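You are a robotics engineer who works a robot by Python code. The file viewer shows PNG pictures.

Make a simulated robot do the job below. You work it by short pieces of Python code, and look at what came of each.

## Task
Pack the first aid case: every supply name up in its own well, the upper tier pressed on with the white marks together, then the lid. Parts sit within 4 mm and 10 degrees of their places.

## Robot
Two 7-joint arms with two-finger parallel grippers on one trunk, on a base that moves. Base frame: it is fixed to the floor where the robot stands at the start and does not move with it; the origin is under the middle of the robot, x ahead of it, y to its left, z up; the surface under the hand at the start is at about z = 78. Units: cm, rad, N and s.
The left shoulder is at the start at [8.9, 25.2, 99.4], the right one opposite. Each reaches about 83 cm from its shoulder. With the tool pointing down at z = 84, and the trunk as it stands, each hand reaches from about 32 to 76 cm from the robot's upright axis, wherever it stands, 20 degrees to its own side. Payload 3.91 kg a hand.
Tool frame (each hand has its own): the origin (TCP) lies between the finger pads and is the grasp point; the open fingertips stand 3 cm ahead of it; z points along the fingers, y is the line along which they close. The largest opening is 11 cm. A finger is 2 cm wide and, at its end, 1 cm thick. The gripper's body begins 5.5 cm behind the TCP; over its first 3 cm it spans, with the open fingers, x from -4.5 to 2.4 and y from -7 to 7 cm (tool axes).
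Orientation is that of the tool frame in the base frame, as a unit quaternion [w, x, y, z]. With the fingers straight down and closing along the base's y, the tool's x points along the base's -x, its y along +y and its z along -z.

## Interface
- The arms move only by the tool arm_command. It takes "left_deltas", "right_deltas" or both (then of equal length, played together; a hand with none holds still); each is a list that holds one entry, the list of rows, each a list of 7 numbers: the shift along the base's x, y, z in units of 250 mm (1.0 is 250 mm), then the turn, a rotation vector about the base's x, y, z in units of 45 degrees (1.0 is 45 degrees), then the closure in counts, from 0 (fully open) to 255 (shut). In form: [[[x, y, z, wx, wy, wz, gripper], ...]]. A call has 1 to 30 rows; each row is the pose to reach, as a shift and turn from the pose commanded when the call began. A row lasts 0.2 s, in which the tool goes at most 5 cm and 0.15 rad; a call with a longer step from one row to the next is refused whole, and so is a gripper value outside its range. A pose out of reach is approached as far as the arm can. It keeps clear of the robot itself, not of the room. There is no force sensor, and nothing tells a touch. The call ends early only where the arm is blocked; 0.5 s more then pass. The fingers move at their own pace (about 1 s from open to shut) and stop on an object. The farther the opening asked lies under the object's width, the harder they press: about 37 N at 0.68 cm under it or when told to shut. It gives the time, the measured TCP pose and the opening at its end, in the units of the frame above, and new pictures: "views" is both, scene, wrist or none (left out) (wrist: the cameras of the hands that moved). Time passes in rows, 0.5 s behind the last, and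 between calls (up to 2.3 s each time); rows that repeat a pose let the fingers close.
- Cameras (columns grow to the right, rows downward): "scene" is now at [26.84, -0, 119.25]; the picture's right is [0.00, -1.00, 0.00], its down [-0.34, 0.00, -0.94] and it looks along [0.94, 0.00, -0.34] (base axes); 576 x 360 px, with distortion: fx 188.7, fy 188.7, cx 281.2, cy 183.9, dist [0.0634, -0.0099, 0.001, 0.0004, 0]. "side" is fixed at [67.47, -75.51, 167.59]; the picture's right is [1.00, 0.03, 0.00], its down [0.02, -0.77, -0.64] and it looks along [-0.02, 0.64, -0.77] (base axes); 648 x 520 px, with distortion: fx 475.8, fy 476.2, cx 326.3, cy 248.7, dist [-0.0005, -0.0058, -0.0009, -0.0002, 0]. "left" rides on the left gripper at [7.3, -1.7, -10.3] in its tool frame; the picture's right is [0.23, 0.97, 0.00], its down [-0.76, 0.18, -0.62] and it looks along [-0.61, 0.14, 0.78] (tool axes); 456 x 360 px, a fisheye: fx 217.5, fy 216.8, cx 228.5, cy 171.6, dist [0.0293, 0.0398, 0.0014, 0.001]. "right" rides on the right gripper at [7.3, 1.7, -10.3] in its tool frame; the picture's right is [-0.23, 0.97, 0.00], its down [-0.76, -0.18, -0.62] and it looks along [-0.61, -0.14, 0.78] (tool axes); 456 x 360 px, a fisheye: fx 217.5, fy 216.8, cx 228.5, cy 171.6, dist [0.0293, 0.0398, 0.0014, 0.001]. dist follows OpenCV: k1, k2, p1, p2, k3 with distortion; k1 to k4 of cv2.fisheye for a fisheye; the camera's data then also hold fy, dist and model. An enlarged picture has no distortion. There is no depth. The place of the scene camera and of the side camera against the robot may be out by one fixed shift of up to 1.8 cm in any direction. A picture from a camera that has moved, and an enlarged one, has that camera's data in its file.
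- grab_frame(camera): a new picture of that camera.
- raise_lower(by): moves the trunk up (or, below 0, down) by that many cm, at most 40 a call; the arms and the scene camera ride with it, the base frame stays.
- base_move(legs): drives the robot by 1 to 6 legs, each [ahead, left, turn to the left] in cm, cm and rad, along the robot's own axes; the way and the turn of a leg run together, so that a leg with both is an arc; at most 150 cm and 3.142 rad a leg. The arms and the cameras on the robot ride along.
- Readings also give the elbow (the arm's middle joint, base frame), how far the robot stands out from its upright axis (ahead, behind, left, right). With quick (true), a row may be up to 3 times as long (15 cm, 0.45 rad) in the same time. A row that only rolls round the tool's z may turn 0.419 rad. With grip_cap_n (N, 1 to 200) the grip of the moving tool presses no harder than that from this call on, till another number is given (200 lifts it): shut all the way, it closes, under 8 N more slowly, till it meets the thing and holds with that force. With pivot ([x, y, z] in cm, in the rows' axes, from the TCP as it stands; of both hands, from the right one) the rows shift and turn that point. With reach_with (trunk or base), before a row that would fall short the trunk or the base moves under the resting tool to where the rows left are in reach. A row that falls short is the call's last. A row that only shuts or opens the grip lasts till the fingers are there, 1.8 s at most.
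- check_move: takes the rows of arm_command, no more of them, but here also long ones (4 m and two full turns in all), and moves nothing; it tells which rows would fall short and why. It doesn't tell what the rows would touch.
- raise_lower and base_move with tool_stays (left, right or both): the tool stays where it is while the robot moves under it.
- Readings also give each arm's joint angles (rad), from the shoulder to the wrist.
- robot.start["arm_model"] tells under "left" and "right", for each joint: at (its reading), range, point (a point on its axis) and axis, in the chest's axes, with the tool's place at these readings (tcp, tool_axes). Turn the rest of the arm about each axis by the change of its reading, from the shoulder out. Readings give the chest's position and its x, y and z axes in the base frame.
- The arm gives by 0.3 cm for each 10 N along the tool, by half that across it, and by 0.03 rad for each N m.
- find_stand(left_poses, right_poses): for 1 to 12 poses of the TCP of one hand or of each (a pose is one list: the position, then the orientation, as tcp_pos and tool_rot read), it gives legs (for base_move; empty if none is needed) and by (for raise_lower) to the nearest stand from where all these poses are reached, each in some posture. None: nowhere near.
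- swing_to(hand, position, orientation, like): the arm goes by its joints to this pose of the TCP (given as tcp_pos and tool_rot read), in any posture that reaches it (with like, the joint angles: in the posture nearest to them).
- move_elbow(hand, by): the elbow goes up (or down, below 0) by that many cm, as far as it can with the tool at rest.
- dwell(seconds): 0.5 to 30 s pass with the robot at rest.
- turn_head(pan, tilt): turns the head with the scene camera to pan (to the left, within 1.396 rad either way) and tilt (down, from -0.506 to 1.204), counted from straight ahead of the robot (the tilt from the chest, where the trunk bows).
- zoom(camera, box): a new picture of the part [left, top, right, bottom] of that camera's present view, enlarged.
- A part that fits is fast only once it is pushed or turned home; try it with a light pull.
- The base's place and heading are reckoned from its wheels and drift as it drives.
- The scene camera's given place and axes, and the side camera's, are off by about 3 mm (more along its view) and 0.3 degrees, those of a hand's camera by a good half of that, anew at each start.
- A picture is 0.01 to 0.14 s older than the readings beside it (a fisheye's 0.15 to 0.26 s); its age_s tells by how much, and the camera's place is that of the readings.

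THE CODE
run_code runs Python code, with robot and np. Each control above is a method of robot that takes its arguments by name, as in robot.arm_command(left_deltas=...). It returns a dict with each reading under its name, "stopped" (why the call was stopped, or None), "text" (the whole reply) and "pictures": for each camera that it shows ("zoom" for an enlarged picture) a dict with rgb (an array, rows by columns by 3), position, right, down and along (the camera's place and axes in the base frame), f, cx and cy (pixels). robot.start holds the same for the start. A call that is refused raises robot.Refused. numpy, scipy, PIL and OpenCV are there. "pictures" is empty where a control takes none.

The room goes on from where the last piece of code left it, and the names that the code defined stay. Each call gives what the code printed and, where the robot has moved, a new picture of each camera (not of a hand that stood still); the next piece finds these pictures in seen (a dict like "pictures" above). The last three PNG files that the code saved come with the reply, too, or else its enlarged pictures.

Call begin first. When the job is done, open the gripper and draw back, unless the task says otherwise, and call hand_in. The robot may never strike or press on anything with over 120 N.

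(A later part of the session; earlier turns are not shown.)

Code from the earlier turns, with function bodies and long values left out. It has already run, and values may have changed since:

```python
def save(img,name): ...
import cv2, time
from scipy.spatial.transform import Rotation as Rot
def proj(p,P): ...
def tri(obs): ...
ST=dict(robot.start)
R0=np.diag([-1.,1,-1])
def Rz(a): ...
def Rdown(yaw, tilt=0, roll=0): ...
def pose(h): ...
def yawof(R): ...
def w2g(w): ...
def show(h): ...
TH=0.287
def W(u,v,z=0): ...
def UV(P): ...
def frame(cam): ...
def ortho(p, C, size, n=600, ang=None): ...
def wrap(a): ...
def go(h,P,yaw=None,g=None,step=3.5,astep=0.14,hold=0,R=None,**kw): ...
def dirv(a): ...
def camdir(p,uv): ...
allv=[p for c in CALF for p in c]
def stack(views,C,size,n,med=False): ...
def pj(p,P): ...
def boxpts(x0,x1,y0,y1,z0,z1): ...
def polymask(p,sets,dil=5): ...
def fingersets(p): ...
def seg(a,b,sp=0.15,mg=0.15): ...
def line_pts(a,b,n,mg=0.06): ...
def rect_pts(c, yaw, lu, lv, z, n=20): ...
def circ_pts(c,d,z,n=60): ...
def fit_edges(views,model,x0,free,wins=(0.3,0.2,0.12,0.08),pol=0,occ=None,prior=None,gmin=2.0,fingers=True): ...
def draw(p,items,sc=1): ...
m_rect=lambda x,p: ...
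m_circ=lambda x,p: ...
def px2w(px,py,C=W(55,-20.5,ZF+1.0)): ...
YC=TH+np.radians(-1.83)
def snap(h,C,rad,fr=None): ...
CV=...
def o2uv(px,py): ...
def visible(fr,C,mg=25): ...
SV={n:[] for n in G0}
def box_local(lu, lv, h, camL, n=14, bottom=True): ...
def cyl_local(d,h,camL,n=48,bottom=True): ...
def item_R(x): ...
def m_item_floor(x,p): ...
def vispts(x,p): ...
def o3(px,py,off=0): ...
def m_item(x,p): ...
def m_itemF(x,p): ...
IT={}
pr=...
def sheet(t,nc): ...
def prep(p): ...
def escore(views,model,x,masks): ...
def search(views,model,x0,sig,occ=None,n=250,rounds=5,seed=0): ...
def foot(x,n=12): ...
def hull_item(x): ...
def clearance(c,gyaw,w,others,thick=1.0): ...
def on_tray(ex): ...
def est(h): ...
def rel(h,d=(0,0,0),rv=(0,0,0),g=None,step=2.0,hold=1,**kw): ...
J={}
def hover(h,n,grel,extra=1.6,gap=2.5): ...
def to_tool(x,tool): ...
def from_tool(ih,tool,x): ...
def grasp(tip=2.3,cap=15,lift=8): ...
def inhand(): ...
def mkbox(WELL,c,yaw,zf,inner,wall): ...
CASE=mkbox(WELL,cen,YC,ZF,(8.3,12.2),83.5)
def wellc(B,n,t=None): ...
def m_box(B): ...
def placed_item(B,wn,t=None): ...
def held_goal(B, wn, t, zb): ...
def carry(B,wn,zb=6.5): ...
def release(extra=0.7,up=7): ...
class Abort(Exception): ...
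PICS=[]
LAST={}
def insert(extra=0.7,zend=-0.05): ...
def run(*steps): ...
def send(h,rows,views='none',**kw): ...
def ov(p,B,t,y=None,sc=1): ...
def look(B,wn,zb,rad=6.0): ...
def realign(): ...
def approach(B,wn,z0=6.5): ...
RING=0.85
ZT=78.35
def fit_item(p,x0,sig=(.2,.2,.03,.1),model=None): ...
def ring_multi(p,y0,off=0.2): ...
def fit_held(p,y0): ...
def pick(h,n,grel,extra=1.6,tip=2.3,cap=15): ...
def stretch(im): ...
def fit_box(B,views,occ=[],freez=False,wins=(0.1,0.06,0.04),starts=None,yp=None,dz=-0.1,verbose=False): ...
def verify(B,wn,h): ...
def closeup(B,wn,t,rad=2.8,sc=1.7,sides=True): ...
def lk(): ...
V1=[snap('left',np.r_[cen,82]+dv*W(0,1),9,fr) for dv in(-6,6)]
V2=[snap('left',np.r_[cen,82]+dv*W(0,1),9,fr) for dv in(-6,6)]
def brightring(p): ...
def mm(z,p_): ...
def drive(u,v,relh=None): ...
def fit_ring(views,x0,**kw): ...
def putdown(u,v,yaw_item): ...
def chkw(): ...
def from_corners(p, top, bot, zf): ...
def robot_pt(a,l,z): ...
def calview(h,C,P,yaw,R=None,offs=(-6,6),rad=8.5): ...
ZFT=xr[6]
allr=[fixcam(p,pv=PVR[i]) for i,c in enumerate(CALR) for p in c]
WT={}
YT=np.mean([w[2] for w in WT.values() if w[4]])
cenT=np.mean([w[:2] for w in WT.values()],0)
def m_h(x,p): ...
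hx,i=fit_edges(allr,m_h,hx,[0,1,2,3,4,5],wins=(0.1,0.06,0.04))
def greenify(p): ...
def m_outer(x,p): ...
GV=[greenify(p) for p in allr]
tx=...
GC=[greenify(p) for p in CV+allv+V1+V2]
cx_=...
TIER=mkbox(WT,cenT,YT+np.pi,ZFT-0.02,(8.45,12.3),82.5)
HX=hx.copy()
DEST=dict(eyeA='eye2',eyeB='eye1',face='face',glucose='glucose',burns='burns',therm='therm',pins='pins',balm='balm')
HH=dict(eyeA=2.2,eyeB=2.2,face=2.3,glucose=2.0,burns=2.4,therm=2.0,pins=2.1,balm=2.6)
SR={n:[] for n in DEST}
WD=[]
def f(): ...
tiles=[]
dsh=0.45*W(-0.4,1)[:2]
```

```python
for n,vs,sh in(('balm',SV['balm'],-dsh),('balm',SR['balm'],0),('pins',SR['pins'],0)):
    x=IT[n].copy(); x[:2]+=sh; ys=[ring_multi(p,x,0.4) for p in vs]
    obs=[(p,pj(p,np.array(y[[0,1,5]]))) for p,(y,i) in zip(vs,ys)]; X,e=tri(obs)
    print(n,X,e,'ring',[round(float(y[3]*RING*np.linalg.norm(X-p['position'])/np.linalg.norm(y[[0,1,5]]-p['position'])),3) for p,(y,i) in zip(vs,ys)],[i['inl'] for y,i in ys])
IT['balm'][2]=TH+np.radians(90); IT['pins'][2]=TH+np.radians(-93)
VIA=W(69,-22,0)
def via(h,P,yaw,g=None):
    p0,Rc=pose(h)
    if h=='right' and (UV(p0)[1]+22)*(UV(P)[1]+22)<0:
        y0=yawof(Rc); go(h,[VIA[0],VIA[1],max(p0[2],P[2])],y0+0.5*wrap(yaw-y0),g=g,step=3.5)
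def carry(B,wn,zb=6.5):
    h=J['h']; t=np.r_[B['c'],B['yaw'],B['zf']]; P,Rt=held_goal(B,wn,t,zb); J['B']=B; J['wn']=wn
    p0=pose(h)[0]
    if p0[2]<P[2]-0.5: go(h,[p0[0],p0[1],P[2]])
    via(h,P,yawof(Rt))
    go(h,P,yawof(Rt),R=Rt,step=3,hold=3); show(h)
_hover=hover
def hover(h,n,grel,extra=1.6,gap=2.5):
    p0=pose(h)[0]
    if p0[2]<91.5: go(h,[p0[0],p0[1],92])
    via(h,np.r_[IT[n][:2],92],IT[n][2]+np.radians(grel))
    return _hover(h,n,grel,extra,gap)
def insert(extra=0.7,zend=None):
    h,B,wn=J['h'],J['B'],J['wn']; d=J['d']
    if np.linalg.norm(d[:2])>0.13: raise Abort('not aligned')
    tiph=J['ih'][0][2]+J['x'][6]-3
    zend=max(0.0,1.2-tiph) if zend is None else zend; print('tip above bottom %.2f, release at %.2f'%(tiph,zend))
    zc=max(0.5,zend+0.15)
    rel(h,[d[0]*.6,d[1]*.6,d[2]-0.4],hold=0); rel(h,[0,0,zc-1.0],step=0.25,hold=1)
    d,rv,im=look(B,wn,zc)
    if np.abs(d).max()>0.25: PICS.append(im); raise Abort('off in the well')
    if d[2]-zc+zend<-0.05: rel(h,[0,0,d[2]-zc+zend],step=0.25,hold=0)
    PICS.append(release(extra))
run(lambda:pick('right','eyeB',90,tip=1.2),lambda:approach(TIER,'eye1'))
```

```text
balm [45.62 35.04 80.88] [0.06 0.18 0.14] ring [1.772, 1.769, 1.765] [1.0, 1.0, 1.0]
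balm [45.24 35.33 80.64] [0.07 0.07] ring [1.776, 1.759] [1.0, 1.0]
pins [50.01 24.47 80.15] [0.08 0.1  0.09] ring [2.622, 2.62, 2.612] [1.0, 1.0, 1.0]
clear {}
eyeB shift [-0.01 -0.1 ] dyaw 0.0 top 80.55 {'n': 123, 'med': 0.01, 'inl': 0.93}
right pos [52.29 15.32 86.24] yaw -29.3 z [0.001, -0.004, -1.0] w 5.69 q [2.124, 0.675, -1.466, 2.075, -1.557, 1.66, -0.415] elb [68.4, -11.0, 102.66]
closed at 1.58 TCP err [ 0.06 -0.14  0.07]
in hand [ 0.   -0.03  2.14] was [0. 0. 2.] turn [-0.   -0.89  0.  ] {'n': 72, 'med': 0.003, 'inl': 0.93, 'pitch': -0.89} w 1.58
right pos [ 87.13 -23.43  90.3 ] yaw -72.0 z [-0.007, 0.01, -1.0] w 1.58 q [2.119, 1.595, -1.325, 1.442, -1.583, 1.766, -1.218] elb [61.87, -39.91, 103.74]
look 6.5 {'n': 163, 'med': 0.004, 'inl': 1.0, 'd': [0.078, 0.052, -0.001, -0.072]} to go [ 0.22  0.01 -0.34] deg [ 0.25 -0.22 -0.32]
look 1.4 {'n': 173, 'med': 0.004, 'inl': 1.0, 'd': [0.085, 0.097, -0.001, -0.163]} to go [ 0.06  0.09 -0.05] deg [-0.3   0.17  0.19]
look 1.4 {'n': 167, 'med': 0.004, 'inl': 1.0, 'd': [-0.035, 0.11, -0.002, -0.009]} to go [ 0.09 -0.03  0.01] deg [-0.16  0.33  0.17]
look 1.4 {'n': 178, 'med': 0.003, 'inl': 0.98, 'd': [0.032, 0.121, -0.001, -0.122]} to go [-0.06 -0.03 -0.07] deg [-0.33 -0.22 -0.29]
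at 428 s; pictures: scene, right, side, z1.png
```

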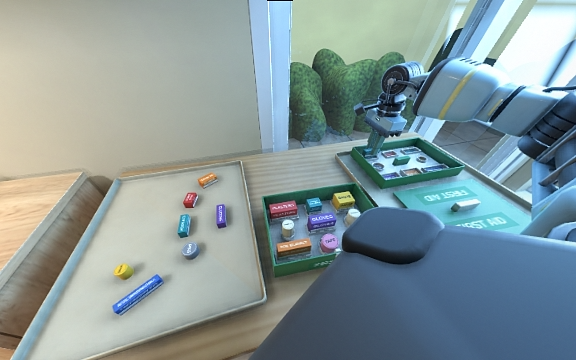

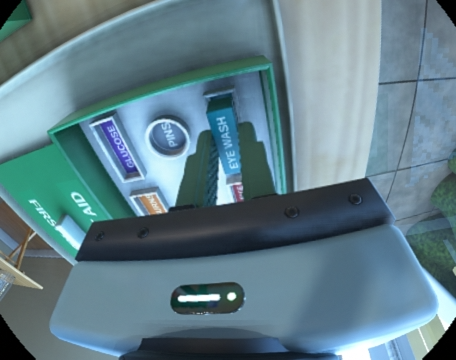

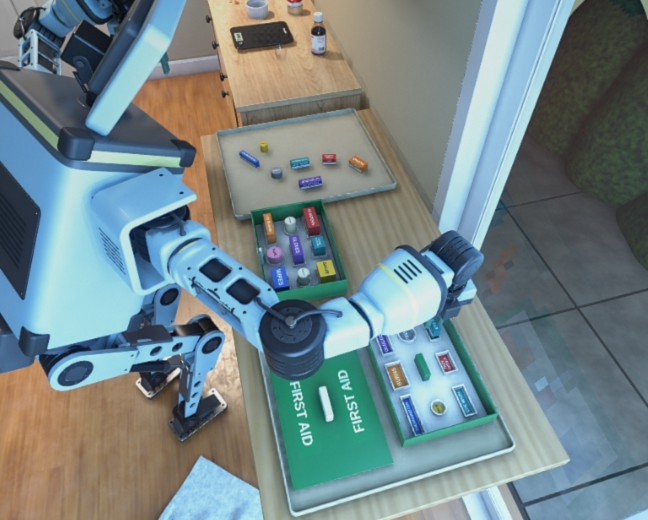

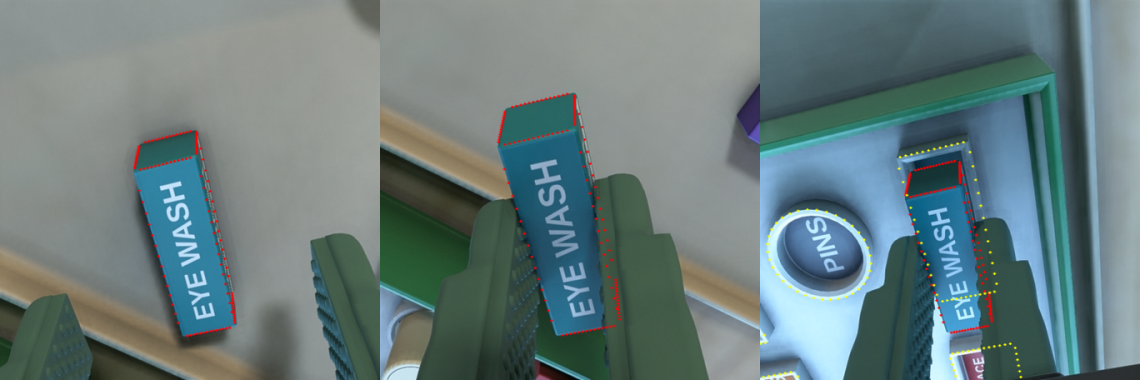

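```python
run(insert,lambda:pick('right','glucose',90,tip=1.0),lambda:approach(TIER,'glucose'))
```

```text
tip above bottom 1.34, release at 0.00
look 0.5 {'n': 181, 'med': 0.004, 'inl': 0.98, 'd': [0.065, 0.143, -0.002, -0.342]} to go [-0.02  0.   -0.09] deg [-0.17 -0.21 -0.28]
opened to 2.33
verify box {'n': 205, 'med': 0.004, 'inl': 1.0, 'd': [-0.001, 0.075, -0.002, -0.055]} | item off [ 0.06  0.04 -0.2 ] yaw 0.3 {'n': 62, 'med': 0.003, 'inl': 0.95}
clear {}
glucose shift [-0.23  0.01] dyaw 0.0 top 80.34 {'n': 122, 'med': 0.006, 'inl': 0.92}
right pos [59.55 20.8  85.85] yaw 18.2 z [-0.002, -0.0, -1.0] w 5.91 q [2.068, 0.609, -1.412, 1.731, -1.628, 1.686, -1.529] elb [67.76, -9.03, 101.32]
closed at 1.85 TCP err [ 0.25 -0.07 -0.17]
in hand [ 0.15 -0.05  1.94] was [0.   0.   2.01] turn [ 0.   -0.55 -0.  ] {'n': 79, 'med': 0.007, 'inl': 0.92, 'pitch': -0.55} w 1.85
right pos [ 77.28 -26.75  89.55] yaw -72.4 z [-0.001, 0.008, -1.0] w 1.89 q [2.089, 1.902, -1.37, 1.876, -1.503, 1.686, -1.08] elb [54.06, -46.58, 104.7]
look 6.5 {'n': 138, 'med': 0.005, 'inl': 1.0, 'd': [-0.083, 0.102, -0.001, -0.071]} to go [0.13 0.19 0.06] deg [0.05 0.1  0.06]
look 1.4 {'n': 125, 'med': 0.003, 'inl': 0.99, 'd': [-0.057, 0.037, -0.002, -0.204]} to go [-0.1  -0.02 -0.16] deg [ 0.08  0.04 -0.05]
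look 1.4 {'n': 128, 'med': 0.004, 'inl': 1.0, 'd': [-0.043, -0.014, -0.002, -0.133]} to go [-0.03 -0.13 -0.04] deg [ 0.08  0.12 -0.02]
look 1.4 {'n': 133, 'med': 0.003, 'inl': 0.99, 'd': [-0.105, 0.01, -0.002, -0.187]} to go [-0.08  0.01 -0.05] deg [ 0.08 -0.   -0.01]
at 453 s; pictures: scene, right, side, z1.png
```

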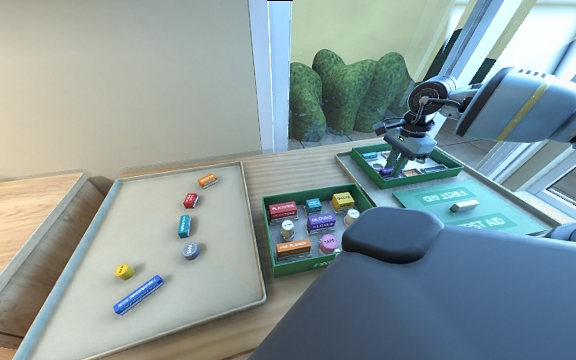

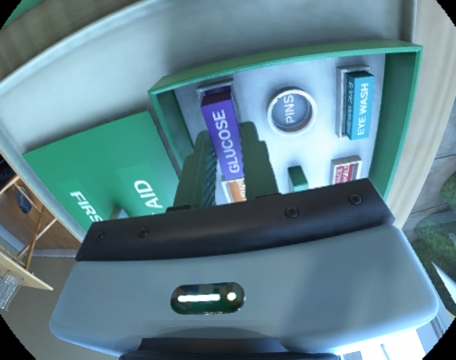

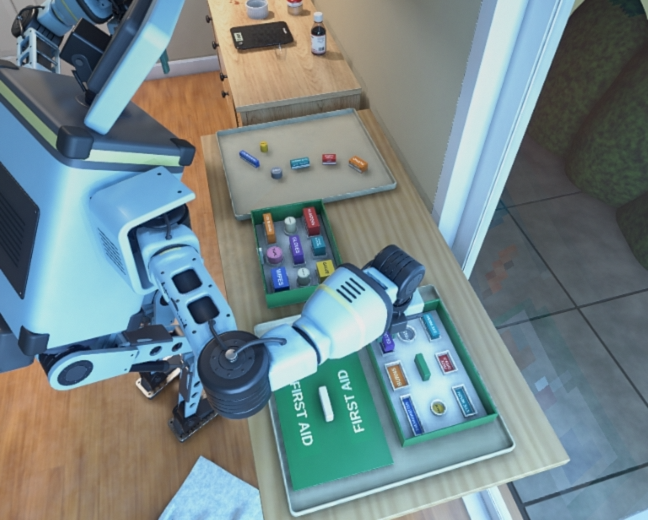

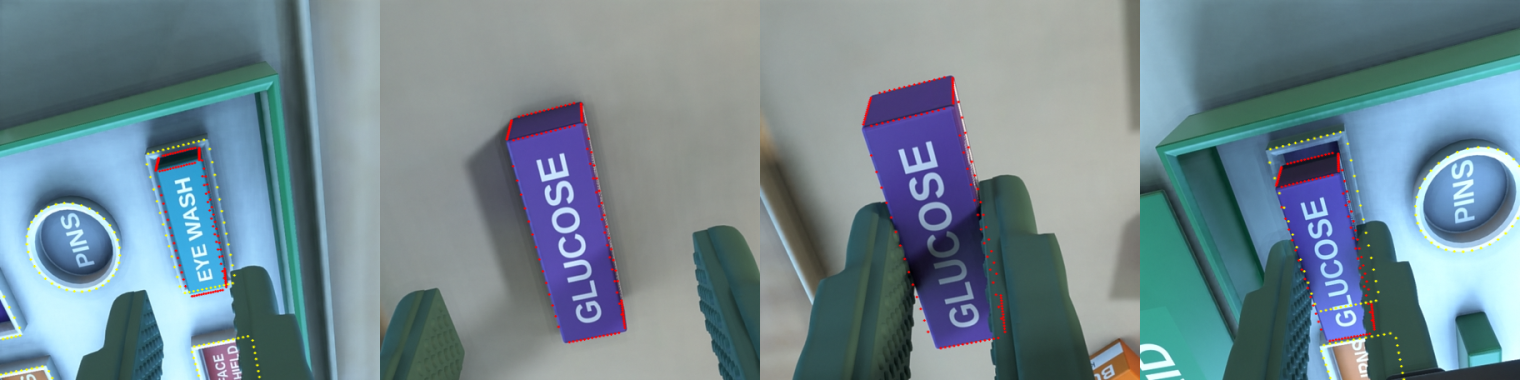

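```python
run(insert,lambda:pick('right','burns',90,tip=1.15),lambda:approach(TIER,'burns'))
```

```text
tip above bottom 0.93, release at 0.27
look 0.5 {'n': 134, 'med': 0.004, 'inl': 0.99, 'd': [-0.067, 0.178, -0.001, -0.379]} to go [-0.    0.02 -0.2 ] deg [0.17 0.04 0.02]
opened to 2.59
verify box {'n': 150, 'med': 0.004, 'inl': 1.0, 'd': [0.093, 0.121, -0.004, -0.052]} | item off [ 0.04 -0.08 -0.2 ] yaw 0.5 {'n': 61, 'med': 0.006, 'inl': 1.0}
clear {}
burns shift [0.01 0.15] dyaw -0.7 top 80.68 {'n': 94, 'med': 0.006, 'inl': 0.89}
right pos [72.46 28.65 85.74] yaw -41.5 z [-0.002, 0.007, -1.0] w 6.67 q [2.114, 0.358, -1.391, 0.951, -1.702, 1.669, -1.019] elb [64.32, -1.32, 101.74]
closed at 2.6 TCP err [-0.03  0.02 -0.01]
in hand [-0.24  0.01  2.14] was [0.   0.   1.82] turn [ 0.   -0.33  0.  ] {'n': 75, 'med': 0.004, 'inl': 0.8, 'pitch': -0.33} w 2.6
ABORT poor in-hand fit
at 470 s; pictures: scene, right, side, z1.png
```

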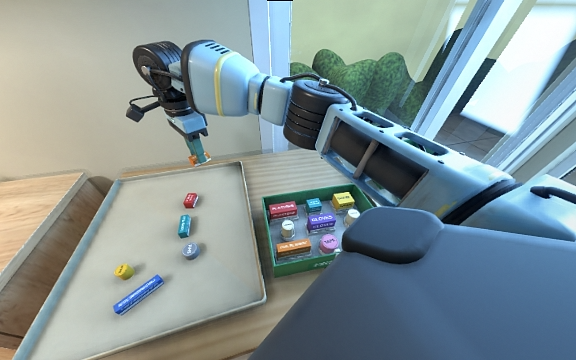

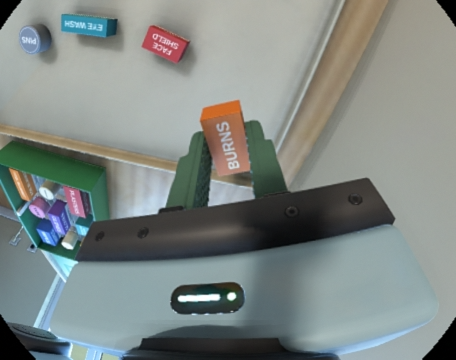

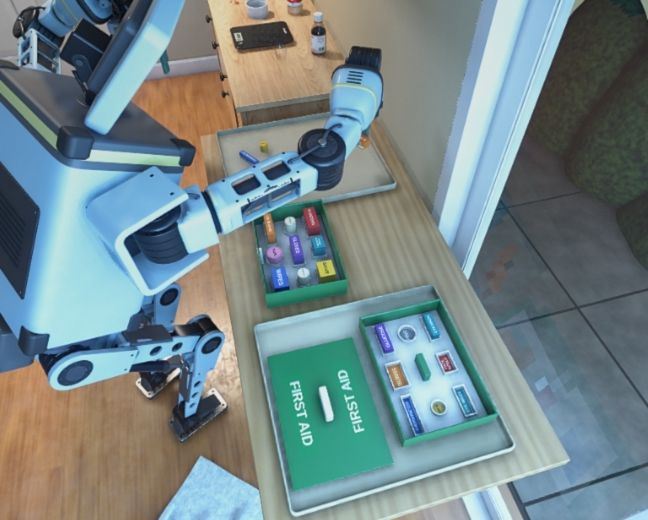

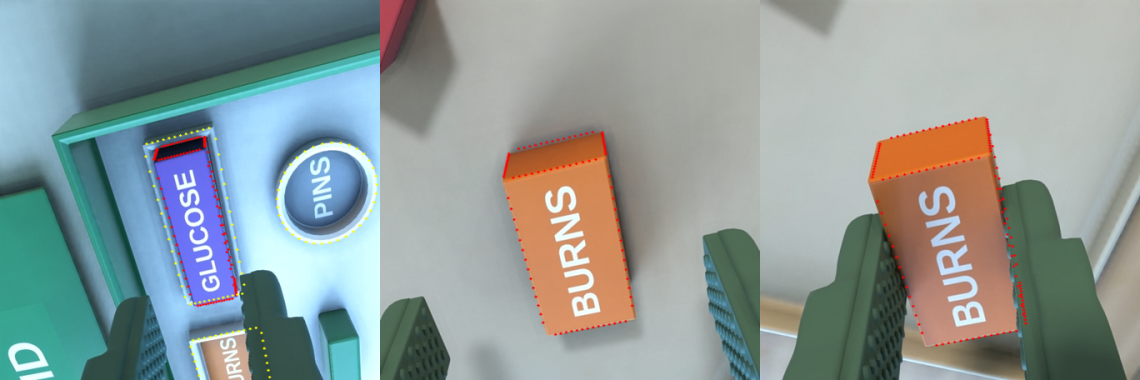

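```python
J['x'][6]=2.0; J['x'][5]=ZT+2.0; IT['burns']=J['x']; J['pitch']=0
def ihchk():
    PICS.append(inhand())
    if LAST['hi']['inl']<0.85 or abs(J['ih'][0][1])>0.08: raise Abort('poor in-hand fit')
run(ihchk,lambda:approach(TIER,'burns'))
```

```text
in hand [-0.07  0.04  1.84] was [-0.24  0.01  2.14] turn [-0.    2.27 -0.  ] {'n': 79, 'med': 0.006, 'inl': 0.99, 'pitch': 1.94} w 2.6
right pos [ 79.76 -34.    89.42] yaw -72.5 z [0.014, -0.035, -0.999] w 2.6 q [2.035, 1.962, -1.347, 1.717, -1.545, 1.674, -1.3] elb [52.28, -47.61, 105.03]
look 6.5 {'n': 161, 'med': 0.006, 'inl': 1.0, 'd': [-0.067, -0.102, -0.004, 0.012]} to go [ 0.   -0.12  0.06] deg [ 0.14  0.23 -0.1 ]
look 1.4 {'n': 139, 'med': 0.006, 'inl': 0.99, 'd': [-0.088, 0.072, -0.002, -0.123]} to go [ 0.04  0.04 -0.06] deg [-0.26  0.09 -0.1 ]
at 478 s; pictures: scene, right, side, z1.png
```

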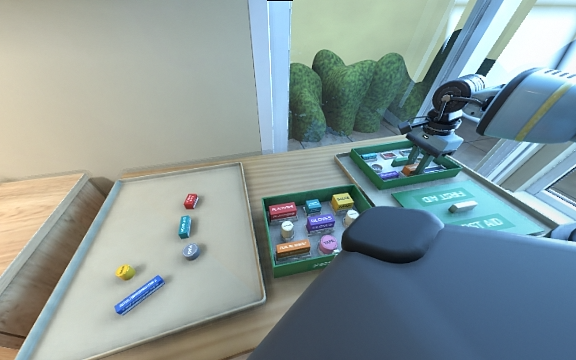

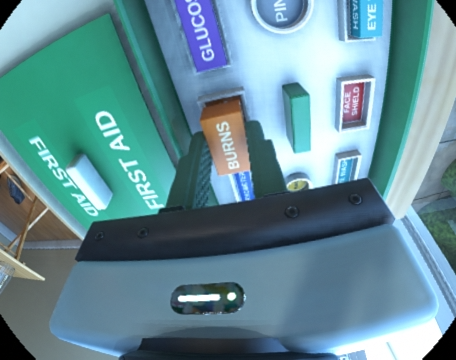

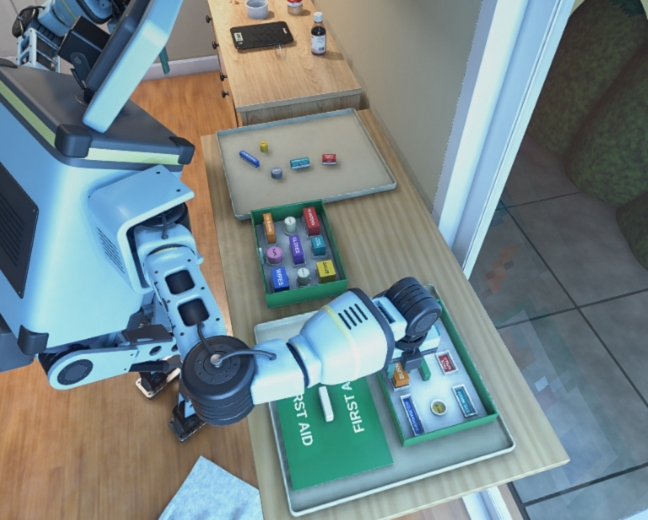

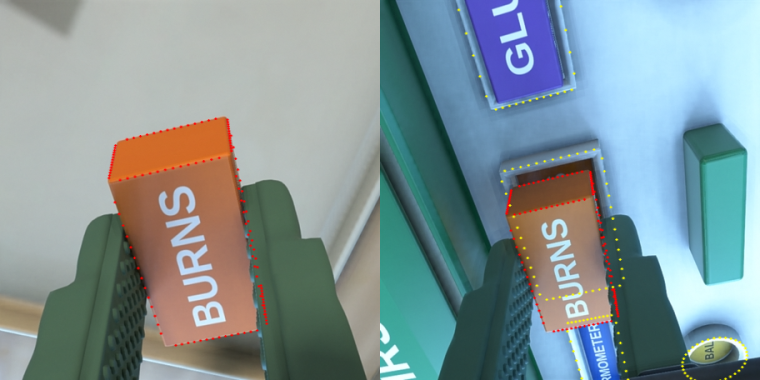

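```python
def _fit_held_box(p,y0):
    tool=p['tool']; c0,_=to_tool(y0,tool); Rn=R0.T@Rz(-np.radians(J['grel']))
    def mk(t):
        y=from_tool((t[:3],Rot.from_rotvec([0,t[3],0]).as_matrix()@Rn),tool,y0); y[6]=t[4]; return y
    best=None
    for dx,dh in((0,0),(0.12,0),(-0.12,0),(0,0.25),(0,-0.25)):
        t,i=fit_edges([p],lambda t,p_:m_item(mk(t),p_),[c0[0]+dx,0,c0[2],0,y0[6]+dh],[0,1,2,3,4],wins=(0.12,0.07,0.04),prior=[.02,.1,.2,15,.05])
        sc=i['n']*i['inl']*(1-15*i['med'])
        if best is None or sc>best[0]: best=(sc,t,i)
    _,t,i=best; i['pitch']=round(float(np.degrees(t[3])),2); i['h']=round(float(t[4]),2)
    J['x'][6]=t[4]; J['x'][5]=ZT+t[4]
    return mk(t),i
J['x'][6]=2.2
run(ihchk,realign)
```

```text
in hand [-0.06  0.05  1.82] was [-0.07  0.04  1.84] turn [0.   0.42 0.  ] {'n': 79, 'med': 0.008, 'inl': 1.0, 'pitch': 2.37, 'h': 2.01} w 2.6
look 1.4 {'n': 139, 'med': 0.006, 'inl': 0.99, 'd': [-0.088, 0.072, -0.002, -0.122]} to go [ 0.03  0.04 -0.07] deg [-0.67 -0.04 -0.1 ]
at 478 s; pictures: z1.png
```

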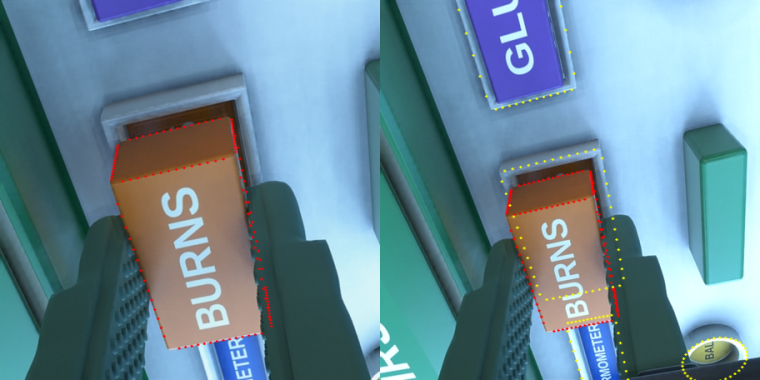

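```python
p=J['pih']; tool=p['tool']; y0=from_tool(J['ih'],tool,J['x']); Rn=R0.T@Rz(-np.radians(J['grel']))
def mk(t):
    y=from_tool((t[:3],Rot.from_rotvec([0,t[3],0]).as_matrix()@Rn),tool,y0); y[6]=t[4]; y[3]=t[5]; y[4]=t[6]; return y
ims=[]
for t0_,fr_ in(([-0.06,0.05,1.82,0.04,2.0,2.6,4.68],[0,1,2,3,4]),([-0.06,0.05,1.82,0,2.3,2.6,4.68],[0,1,2,4]),([-0.06,0.05,1.82,0,2.3,2.6,4.68],[0,1,2,4,6])):
    t,i=fit_edges([p],lambda t,p_:m_item(mk(t),p_),t0_,fr_,wins=(0.08,0.05,0.04)); y=mk(t); b=tool[1].T@(np.array(y[[0,1,5]])-item_R(y)[:,2]*y[6]-tool[0])
    print(np.round(t,3),i,'bottom in tool',b); ims.append(draw(p,[(vispts(y,p),(0,0,255))],1.5))
save(np.hstack(ims[:2]),'z1.png')
```

```text
[-0.05  0.05  1.81  0.04  2.    2.6   4.68] {'n': 78, 'med': 0.007, 'inl': 1.0} bottom in tool [0.03 0.05 3.81]
[-0.06  0.03  1.73  0.    2.23  2.6   4.68] {'n': 71, 'med': 0.004, 'inl': 0.99} bottom in tool [-0.06  0.03  3.95]
[0.07 0.05 1.63 0.   2.21 2.6  4.49] {'n': 79, 'med': 0.005, 'inl': 1.0} bottom in tool [0.07 0.05 3.84]
at 478 s; pictures: z1.png
```

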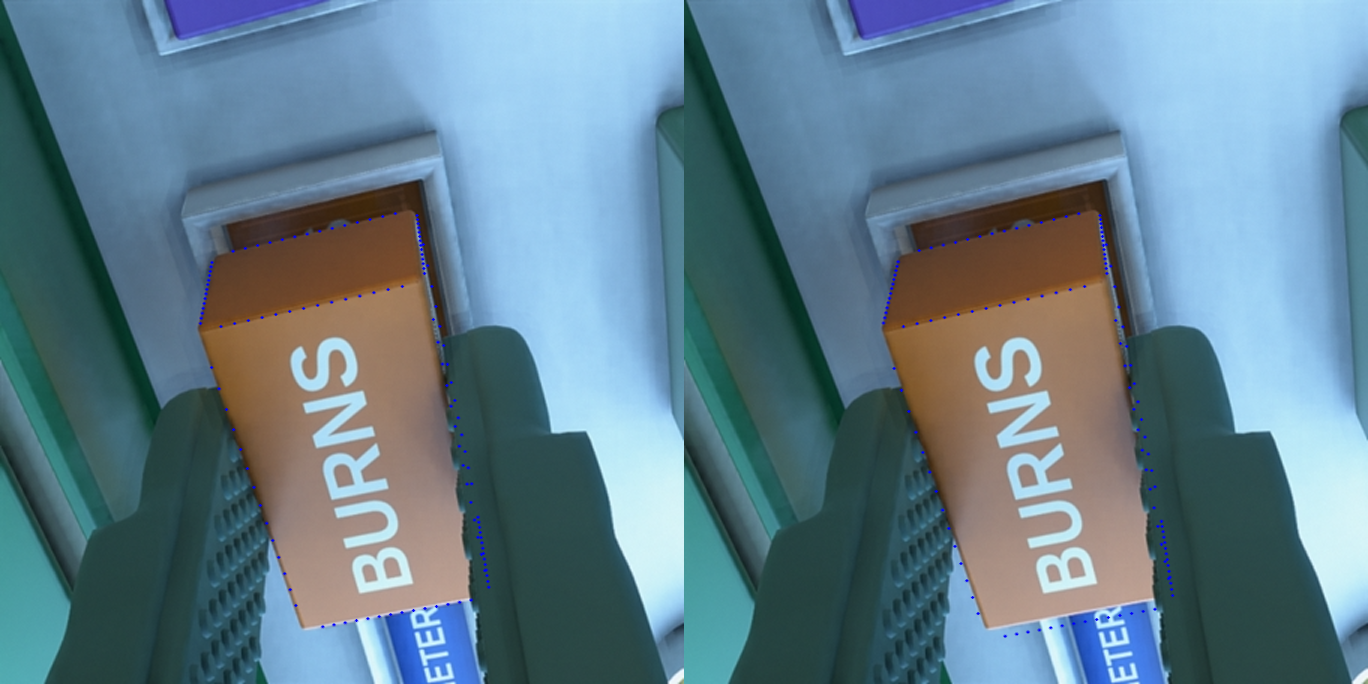

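```python
def _fit_held_box(p,y0):
    tool=p['tool']; c0,_=to_tool(y0,tool); Rn=R0.T@Rz(-np.radians(J['grel']))
    def mk(t):
        y=from_tool((t[:3],Rn),tool,y0); y[6]=t[3]; y[4]=t[4]; return y
    best=None
    for dx,dh in((0,0),(0.12,0),(-0.12,0),(0,0.25),(0,-0.25)):
        t,i=fit_edges([p],lambda t,p_:m_item(mk(t),p_),[c0[0]+dx,0,c0[2],y0[6]+dh,y0[4]],[0,1,2,3,4],wins=(0.12,0.07,0.04),prior=[.02,.1,.2,.05,.05])
        sc=i['n']*i['inl']*(1-15*i['med'])
        if best is None or sc>best[0]: best=(sc,t,i)
    _,t,i=best; i['h']=round(float(t[3]),2); i['len']=round(float(t[4]),2); i['len0']=round(float(y0[4]),2)
    if abs(t[4]-y0[4])>0.25 or abs(t[3]-y0[6])>0.45: i['inl']=0
    else: J['x'][6]=t[3]; J['x'][5]=ZT+t[3]; J['x'][4]=t[4]
    return mk(t),i
J['x'][[4,6]]=[4.55,2.22]; J['x'][5]=ZT+2.22; J['ih']=(np.array([0.03,0.05,1.76]),Rn); IT['burns']=J['x']
def level():
    d,rv,im=look(J['B'],J['wn'],1.4); rel(J['h'],d,rv,hold=2)
run(level,realign,insert,lambda:pick('right','face',90,tip=1.15),lambda:approach(TIER,'face'))
```

```text
look 1.4 {'n': 140, 'med': 0.006, 'inl': 0.99, 'd': [-0.088, 0.071, -0.002, -0.123]} to go [ 0.08 -0.12  0.09] deg [ 1.59  0.68 -0.1 ]
look 1.4 {'n': 155, 'med': 0.006, 'inl': 0.98, 'd': [-0.006, -0.083, -0.005, -0.16]} to go [ 0.06 -0.06 -0.04] deg [ 0.06  0.11 -0.09]
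look 1.4 {'n': 157, 'med': 0.004, 'inl': 0.99, 'd': [0.036, -0.089, -0.005, -0.128]} to go [-0.06  0.03 -0.03] deg [ 0.06  0.08 -0.1 ]
tip above bottom 0.98, release at 0.22
look 0.5 {'n': 165, 'med': 0.007, 'inl': 1.0, 'd': [-0.041, 0.014, -0.005, -0.156]} to go [ 0.05 -0.11 -0.39] deg [ 0.15  0.2  -0.11]
ABORT off in the well
at 480 s; pictures: scene, right, side, z1.png
```

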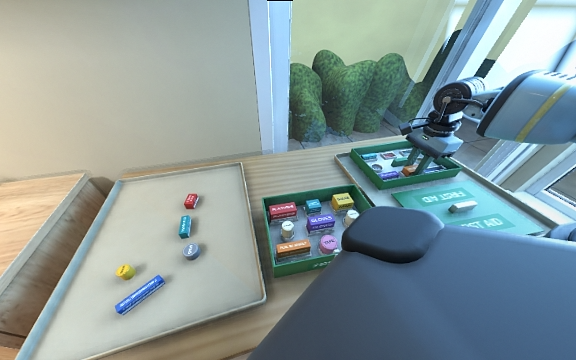

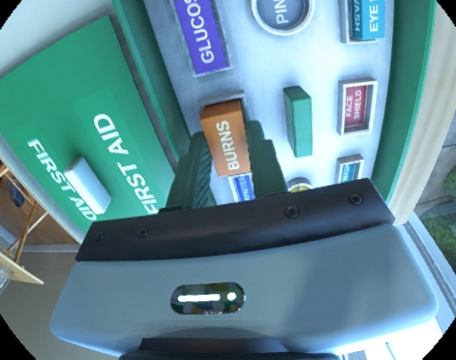

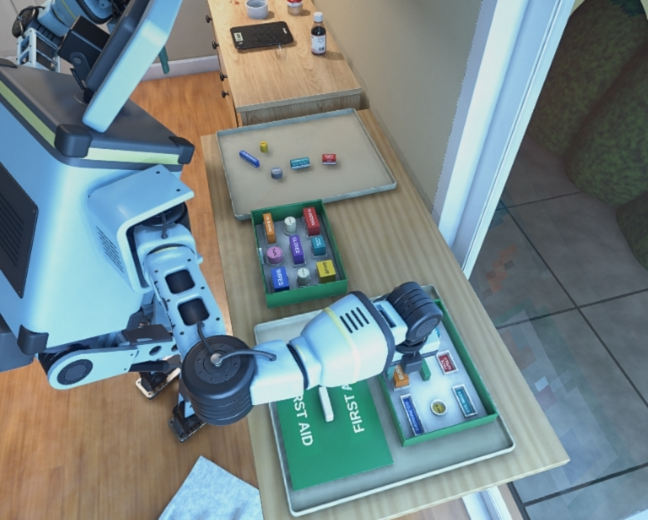

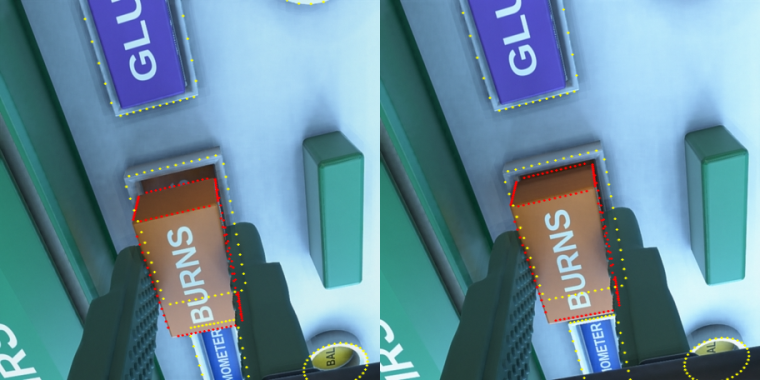

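```python
show('right'); print(ST['chest position'])
ims=closeup(TIER,'burns',J['t'],rad=3.4,sides=False,sc=1.5)
fs=frame('side'); uv=proj(fs,wellc(TIER,'burns')+[0.7,0.7,1]); zs=robot.zoom(camera='side',box=[int(uv[0]-54),int(uv[1]-43),int(uv[0]+54),int(uv[1]+43)])['pictures']['zoom']
save(ims[0],'z1.png'); save(cv2.resize(zs['rgb'][130:390,162:486],None,fx=3,fy=3,interpolation=cv2.INTER_CUBIC),'z2.png')
```

```text
right pos [ 79.66 -34.03  83.92] yaw -72.5 z [0.003, -0.002, -1.0] w 2.61 q [2.037, 1.969, -1.522, 1.707, -1.534, 1.497, -1.321] elb [52.21, -47.85, 104.91]
[16.15, -2.44, 104.65]
at 480 s; pictures: z1.png, z2.png
```

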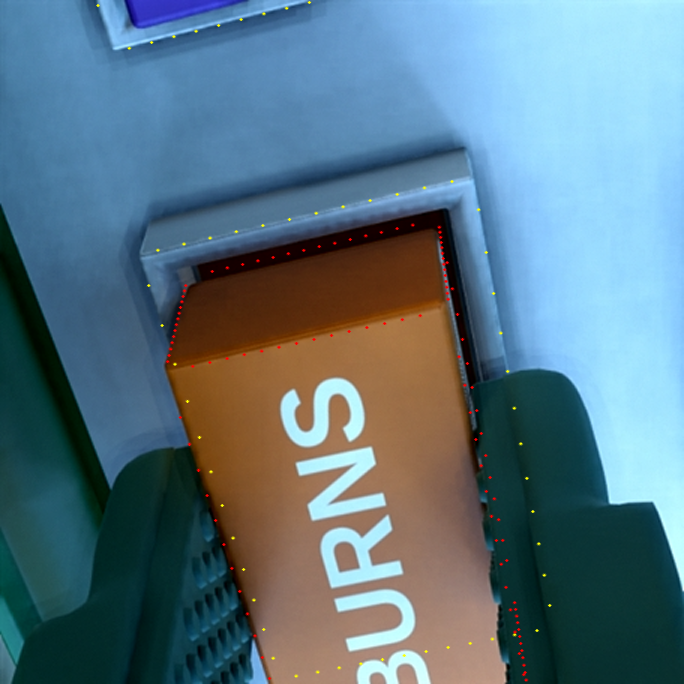

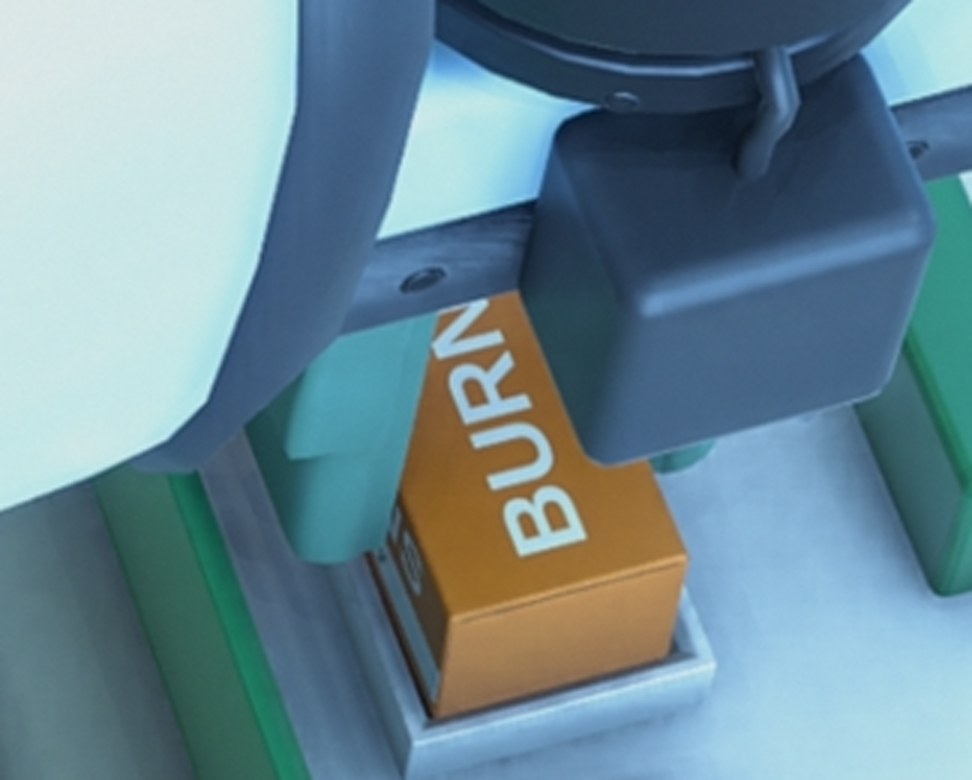

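```python
rel('right',[0,0,1.0],step=0.5,hold=2)
p=snap('right',pose('right')[0]+[0,0,-2.5],3.6); tool=p['tool']; y0=from_tool(J['ih'],tool,J['x']); ims=[]
for t0_,fr_ in(([-0.06,0.05,1.82,0.0,2.2,2.6,4.68],[0,1,2,3,4]),([-0.1,0.05,1.9,-0.03,2.2,2.6,4.68],[0,1,2,3,4,5]),([-0.1,0.05,2.1,-0.04,2.1,2.65,4.68],[0,1,2,3,4,5]),([-0.06,0.05,1.82,-0.04,2.2,2.6,4.55],[0,1,2,3,4,6])):
    t,i=fit_edges([p],lambda t,p_:m_item(mk(t),p_),t0_,fr_,wins=(0.15,0.08,0.05,0.04)); y=mk(t); b=tool[1].T@(np.array(y[[0,1,5]])-item_R(y)[:,2]*y[6]-tool[0])
    print(np.round(t,3).tolist(),i,'bottom in tool',b); ims.append(draw(p,[(vispts(y,p),(0,0,255))],1.5))
save(np.hstack([ims[0],ims[2]]),'z1.png')
for v in SV['burns']+SR['burns']+[J['p']]:
    x=IT['burns'].copy(); x[[3,4]]=[2.6,4.68]
    if v['cam']=='left': x[:2]=W(77.76,6.45)[:2]
    x,s=search([v],m_item,x,[.15,.15,.02,0,0.1,.0,0.15],n=80); x,i=fit_edges([v],m_item,x,[0,1,2,3,4,6],wins=(0.06,0.04)); print(v['cam'],x[3:],'ratio %.3f'%(x[4]/x[3]),i)
```

```text
[-0.005, 0.061, 1.748, -0.023, 1.964, 2.6, 4.68] {'n': 78, 'med': 0.006, 'inl': 1.0} bottom in tool [-0.05  0.06  3.71]
[-0.128, 0.008, 1.978, -0.051, 2.198, 2.681, 4.68] {'n': 78, 'med': 0.004, 'inl': 1.0} bottom in tool [-0.24  0.01  4.17]
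[-0.156, -0.001, 2.043, -0.051, 2.21, 2.695, 4.68] {'n': 78, 'med': 0.004, 'inl': 1.0} bottom in tool [-0.27 -0.    4.25]
[0.101, 0.061, 1.605, -0.051, 2.131, 2.6, 4.538] {'n': 78, 'med': 0.004, 'inl': 1.0} bottom in tool [-0.01  0.06  3.73]
left [ 2.65  4.73 80.57  2.12] ratio 1.780 {'n': 125, 'med': 0.006, 'inl': 0.99}
left [ 2.63  4.73 80.57  2.21] ratio 1.799 {'n': 125, 'med': 0.008, 'inl': 0.98}
right [ 2.64  4.69 80.57  2.13] ratio 1.780 {'n': 126, 'med': 0.008, 'inl': 0.99}
right [ 2.65  4.68 80.57  2.12] ratio 1.767 {'n': 126, 'med': 0.008, 'inl': 0.98}
right [ 2.65  4.72 80.57  2.21] ratio 1.783 {'n': 126, 'med': 0.007, 'inl': 0.91}
right [ 2.64  4.72 80.57  2.11] ratio 1.783 {'n': 98, 'med': 0.005, 'inl': 0.99}
at 481 s; pictures: scene, right, side, z1.png
```

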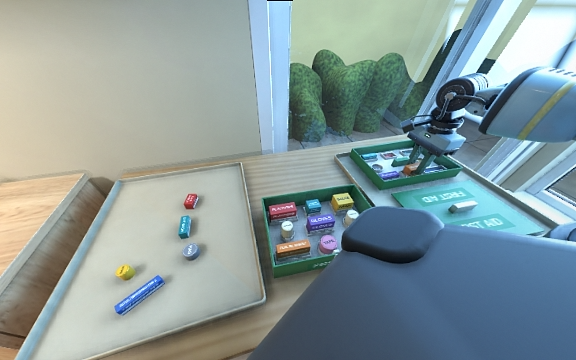

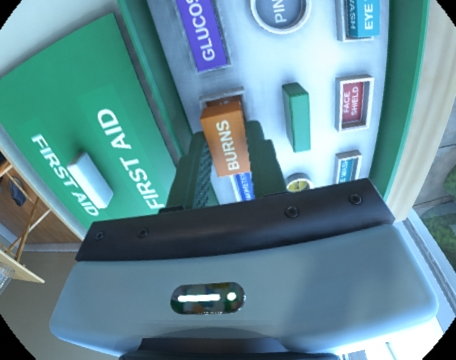

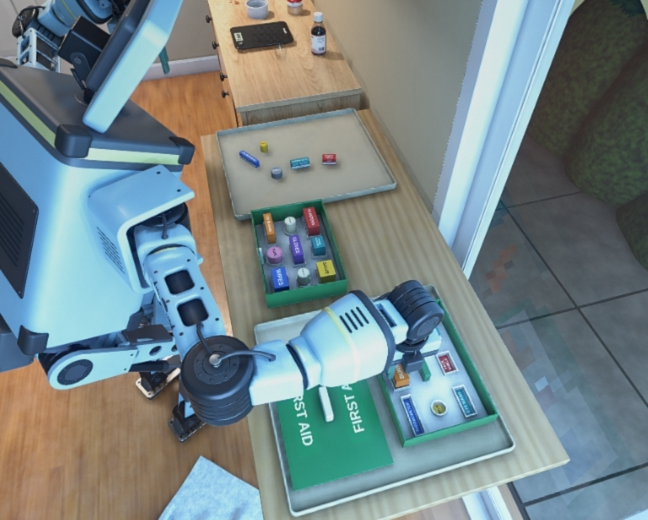

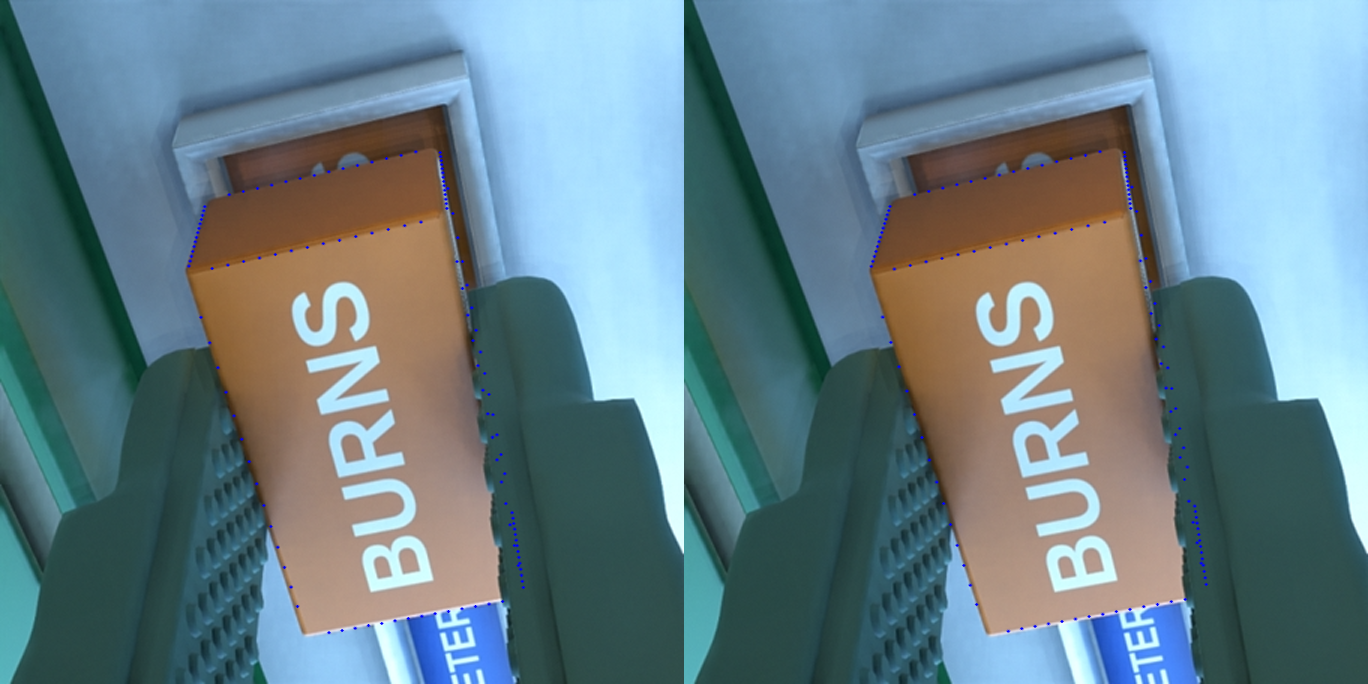

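```python
J['x'][[3,4,6]]=[2.68,4.68,2.2]; J['x'][5]=ZT+2.2; J['ih']=(np.array([-0.13,0.005,1.98]),Rot.from_rotvec([0,-0.051,0]).as_matrix()@Rn); IT['burns']=J['x']
def _fit_held_box(p,y0):
    tool=p['tool']; c0,_=to_tool(y0,tool); Rn=R0.T@Rz(-np.radians(J['grel'])); zb=J['zb']; iw=3 if abs(abs(J['grel'])-90)<1 else 4
    def mk(t):
        y=from_tool((np.array([t[0],t[1],zb-t[2]]),Rn),tool,y0); y[6]=t[2]; y[3]=t[3]; y[4]=t[4]; return y
    best=None
    for dx,dh in((0,0),(0.12,0),(-0.12,0),(0,0.2),(0,-0.2),(0.1,0.2),(-0.1,-0.2)):
        t,i=fit_edges([p],lambda t,p_:m_item(mk(t),p_),[c0[0]+dx,0,y0[6]+dh,y0[3],y0[4]],[0,1,2,3,4],wins=(0.12,0.07,0.04),prior=[.02,.1,.02,.1,.1])
        sc=i['n']*i['inl']*(1-15*i['med'])*np.exp(-2*abs(t[4]-y0[4])-2*abs(t[3]-y0[3]))
        if best is None or sc>best[0]: best=(sc,t,i)
    _,t,i=best; i['hlw']=np.round(t[2:],2).tolist(); i['was']=np.round(y0[[6,3,4]],2).tolist()
    if abs(t[4]-y0[4])>0.13 or abs(t[3]-y0[3])>0.13 or abs(t[2]-y0[6])>0.45: i['inl']=0
    else: J['x'][[6,3,4]]=t[2:]; J['x'][5]=ZT+t[2]
    return mk(t),i
def grasp(tip=2.3,cap=15,lift=8):
    h,n,x,p=J['h'],J['n'],J['x'],J['p']; p0,Rt=p['tool']; gy=x[2]+np.radians(J['grel'])
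    P=np.array([x[0],x[1],ZT+tip+3]); d=P-p0; rv=Rot.from_matrix(Rdown(gy)@Rt.T).as_rotvec()
    rel(h,[d[0],d[1],0],rv,g=w2g(J['wid']+J['extra']),hold=2)
    rel(h,[0,0,d[2]],step=1.5,hold=2); z1=est(h)[0][2]
    rel(h,g=255,hold=3,grip_cap_n=cap); w=ST[h+'_gripper_width']; e=est(h)[0]-P; e[2]=(e[2]+z1-P[2])/2; print('closed at',w,'TCP err',e)
    rel(h,[0,0,1.0],step=0.5,hold=0); rel(h,[0,0,lift-1.0],hold=2)
    J['zb']=3+tip+0.7*e[2]; J['ih']=to_tool(x,(P,Rdown(gy))); J['tip']=tip; IT[n]=x
    return inhand()
run(level,realign,insert)
```

```text
look 1.4 {'n': 156, 'med': 0.005, 'inl': 0.97, 'd': [-0.023, -0.138, -0.002, -0.213]} to go [0.1  0.01 0.1 ] deg [2.88 0.92 0.09]
look 1.4 {'n': 150, 'med': 0.006, 'inl': 0.99, 'd': [-0.03, -0.087, -0.002, -0.105]} to go [-0.12 -0.03  0.01] deg [-0.01 -0.04  0.  ]
look 1.4 {'n': 151, 'med': 0.006, 'inl': 1.0, 'd': [-0.037, -0.062, -0.002, -0.213]} to go [ 0.08 -0.    0.05] deg [ 0.05 -0.02  0.09]
look 1.4 {'n': 154, 'med': 0.005, 'inl': 1.0, 'd': [-0.074, -0.122, -0.002, -0.186]} to go [-0.03  0.11 -0.02] deg [ 0.01 -0.01  0.09]
tip above bottom 1.18, release at 0.02
look 0.5 {'n': 153, 'med': 0.006, 'inl': 0.99, 'd': [-0.0, -0.077, -0.001, -0.301]} to go [-0.03 -0.05 -0.16] deg [ 0.08 -0.14  0.13]
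opened to 3.31
verify box {'n': 189, 'med': 0.004, 'inl': 0.99, 'd': [0.031, -0.05, -0.001, 0.021]} | item off [-0.03  0.04 -0.13] yaw -0.0 {'n': 63, 'med': 0.007, 'inl': 1.0}
at 489 s; pictures: scene, right, side, z1.png
```

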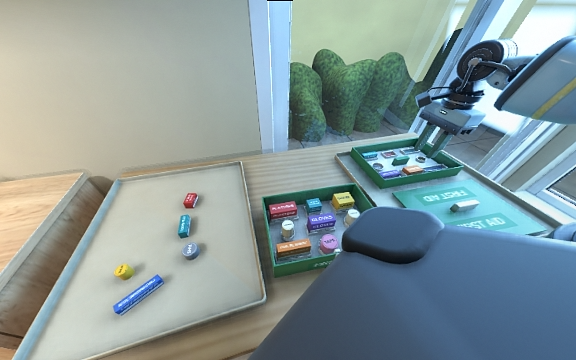

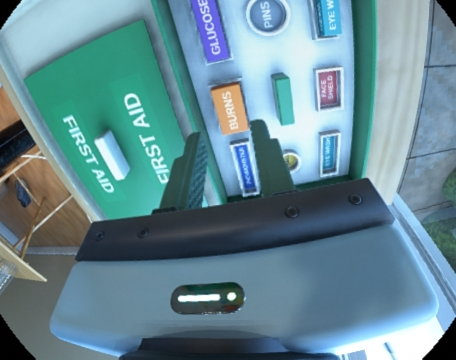

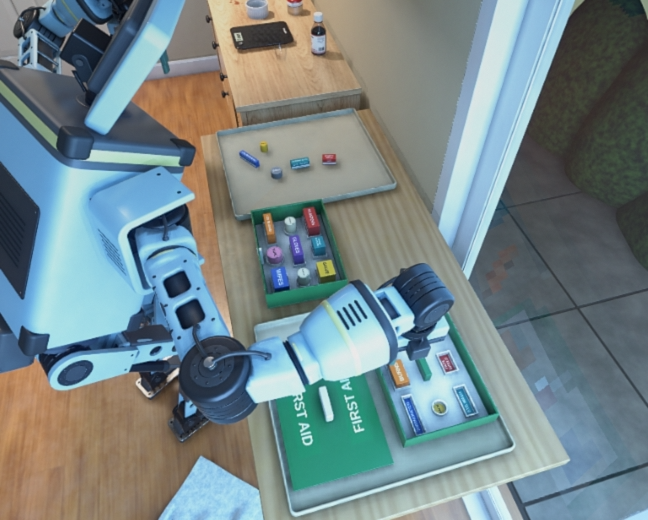

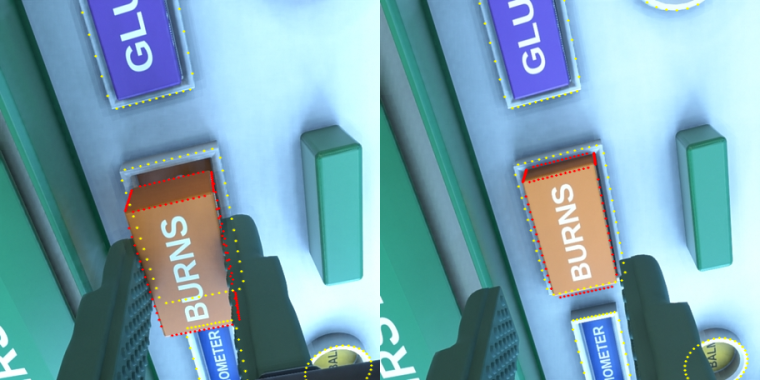

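```python
IT['face'][5]=ZT+2.1; IT['face'][6]=2.1
run(lambda:pick('right','face',90,tip=1.15),lambda:approach(TIER,'face'))
```

```text
clear {}
face shift [-0.05  0.02] dyaw -0.8 top 80.52 {'n': 126, 'med': 0.011, 'inl': 1.0}
right pos [64.36 30.5  85.82] yaw 5.2 z [0.002, 0.006, -1.0] w 6.22 q [2.072, 0.321, -1.384, 1.159, -1.712, 1.679, -1.593] elb [63.62, -0.04, 101.82]
closed at 2.11 TCP err [-0.05  0.1  -0.01]
in hand [-0.08 -0.    2.02] was [0.   0.   1.98] turn [0. 0. 0.] {'n': 73, 'med': 0.002, 'inl': 0.95, 'hlw': [2.12, 2.14, 3.71], 'was': [2.17, 2.11, 3.69]} w 2.11
right pos [ 89.62 -31.04  89.69] yaw -72.4 z [-0.003, -0.0, -1.0] w 2.11 q [1.834, 1.637, -1.108, 1.237, -1.593, 1.71, -1.456] elb [60.77, -40.81, 104.3]
look 6.5 {'n': 118, 'med': 0.007, 'inl': 0.97, 'd': [0.272, 0.016, -0.001, -0.08]} to go [0.25 0.06 0.04] deg [-0.   -0.15  0.05]
look 1.4 {'n': 119, 'med': 0.005, 'inl': 1.0, 'd': [0.278, -0.067, -0.001, -0.145]} to go [ 0.09 -0.01 -0.22] deg [-0.   -0.29  0.02]
look 1.4 {'n': 119, 'med': 0.005, 'inl': 1.0, 'd': [0.235, -0.013, 0.0, -0.254]} to go [ 0.03 -0.02 -0.2 ] deg [-0.11  0.23  0.08]
at 510 s; pictures: scene, right, side, z1.png
```

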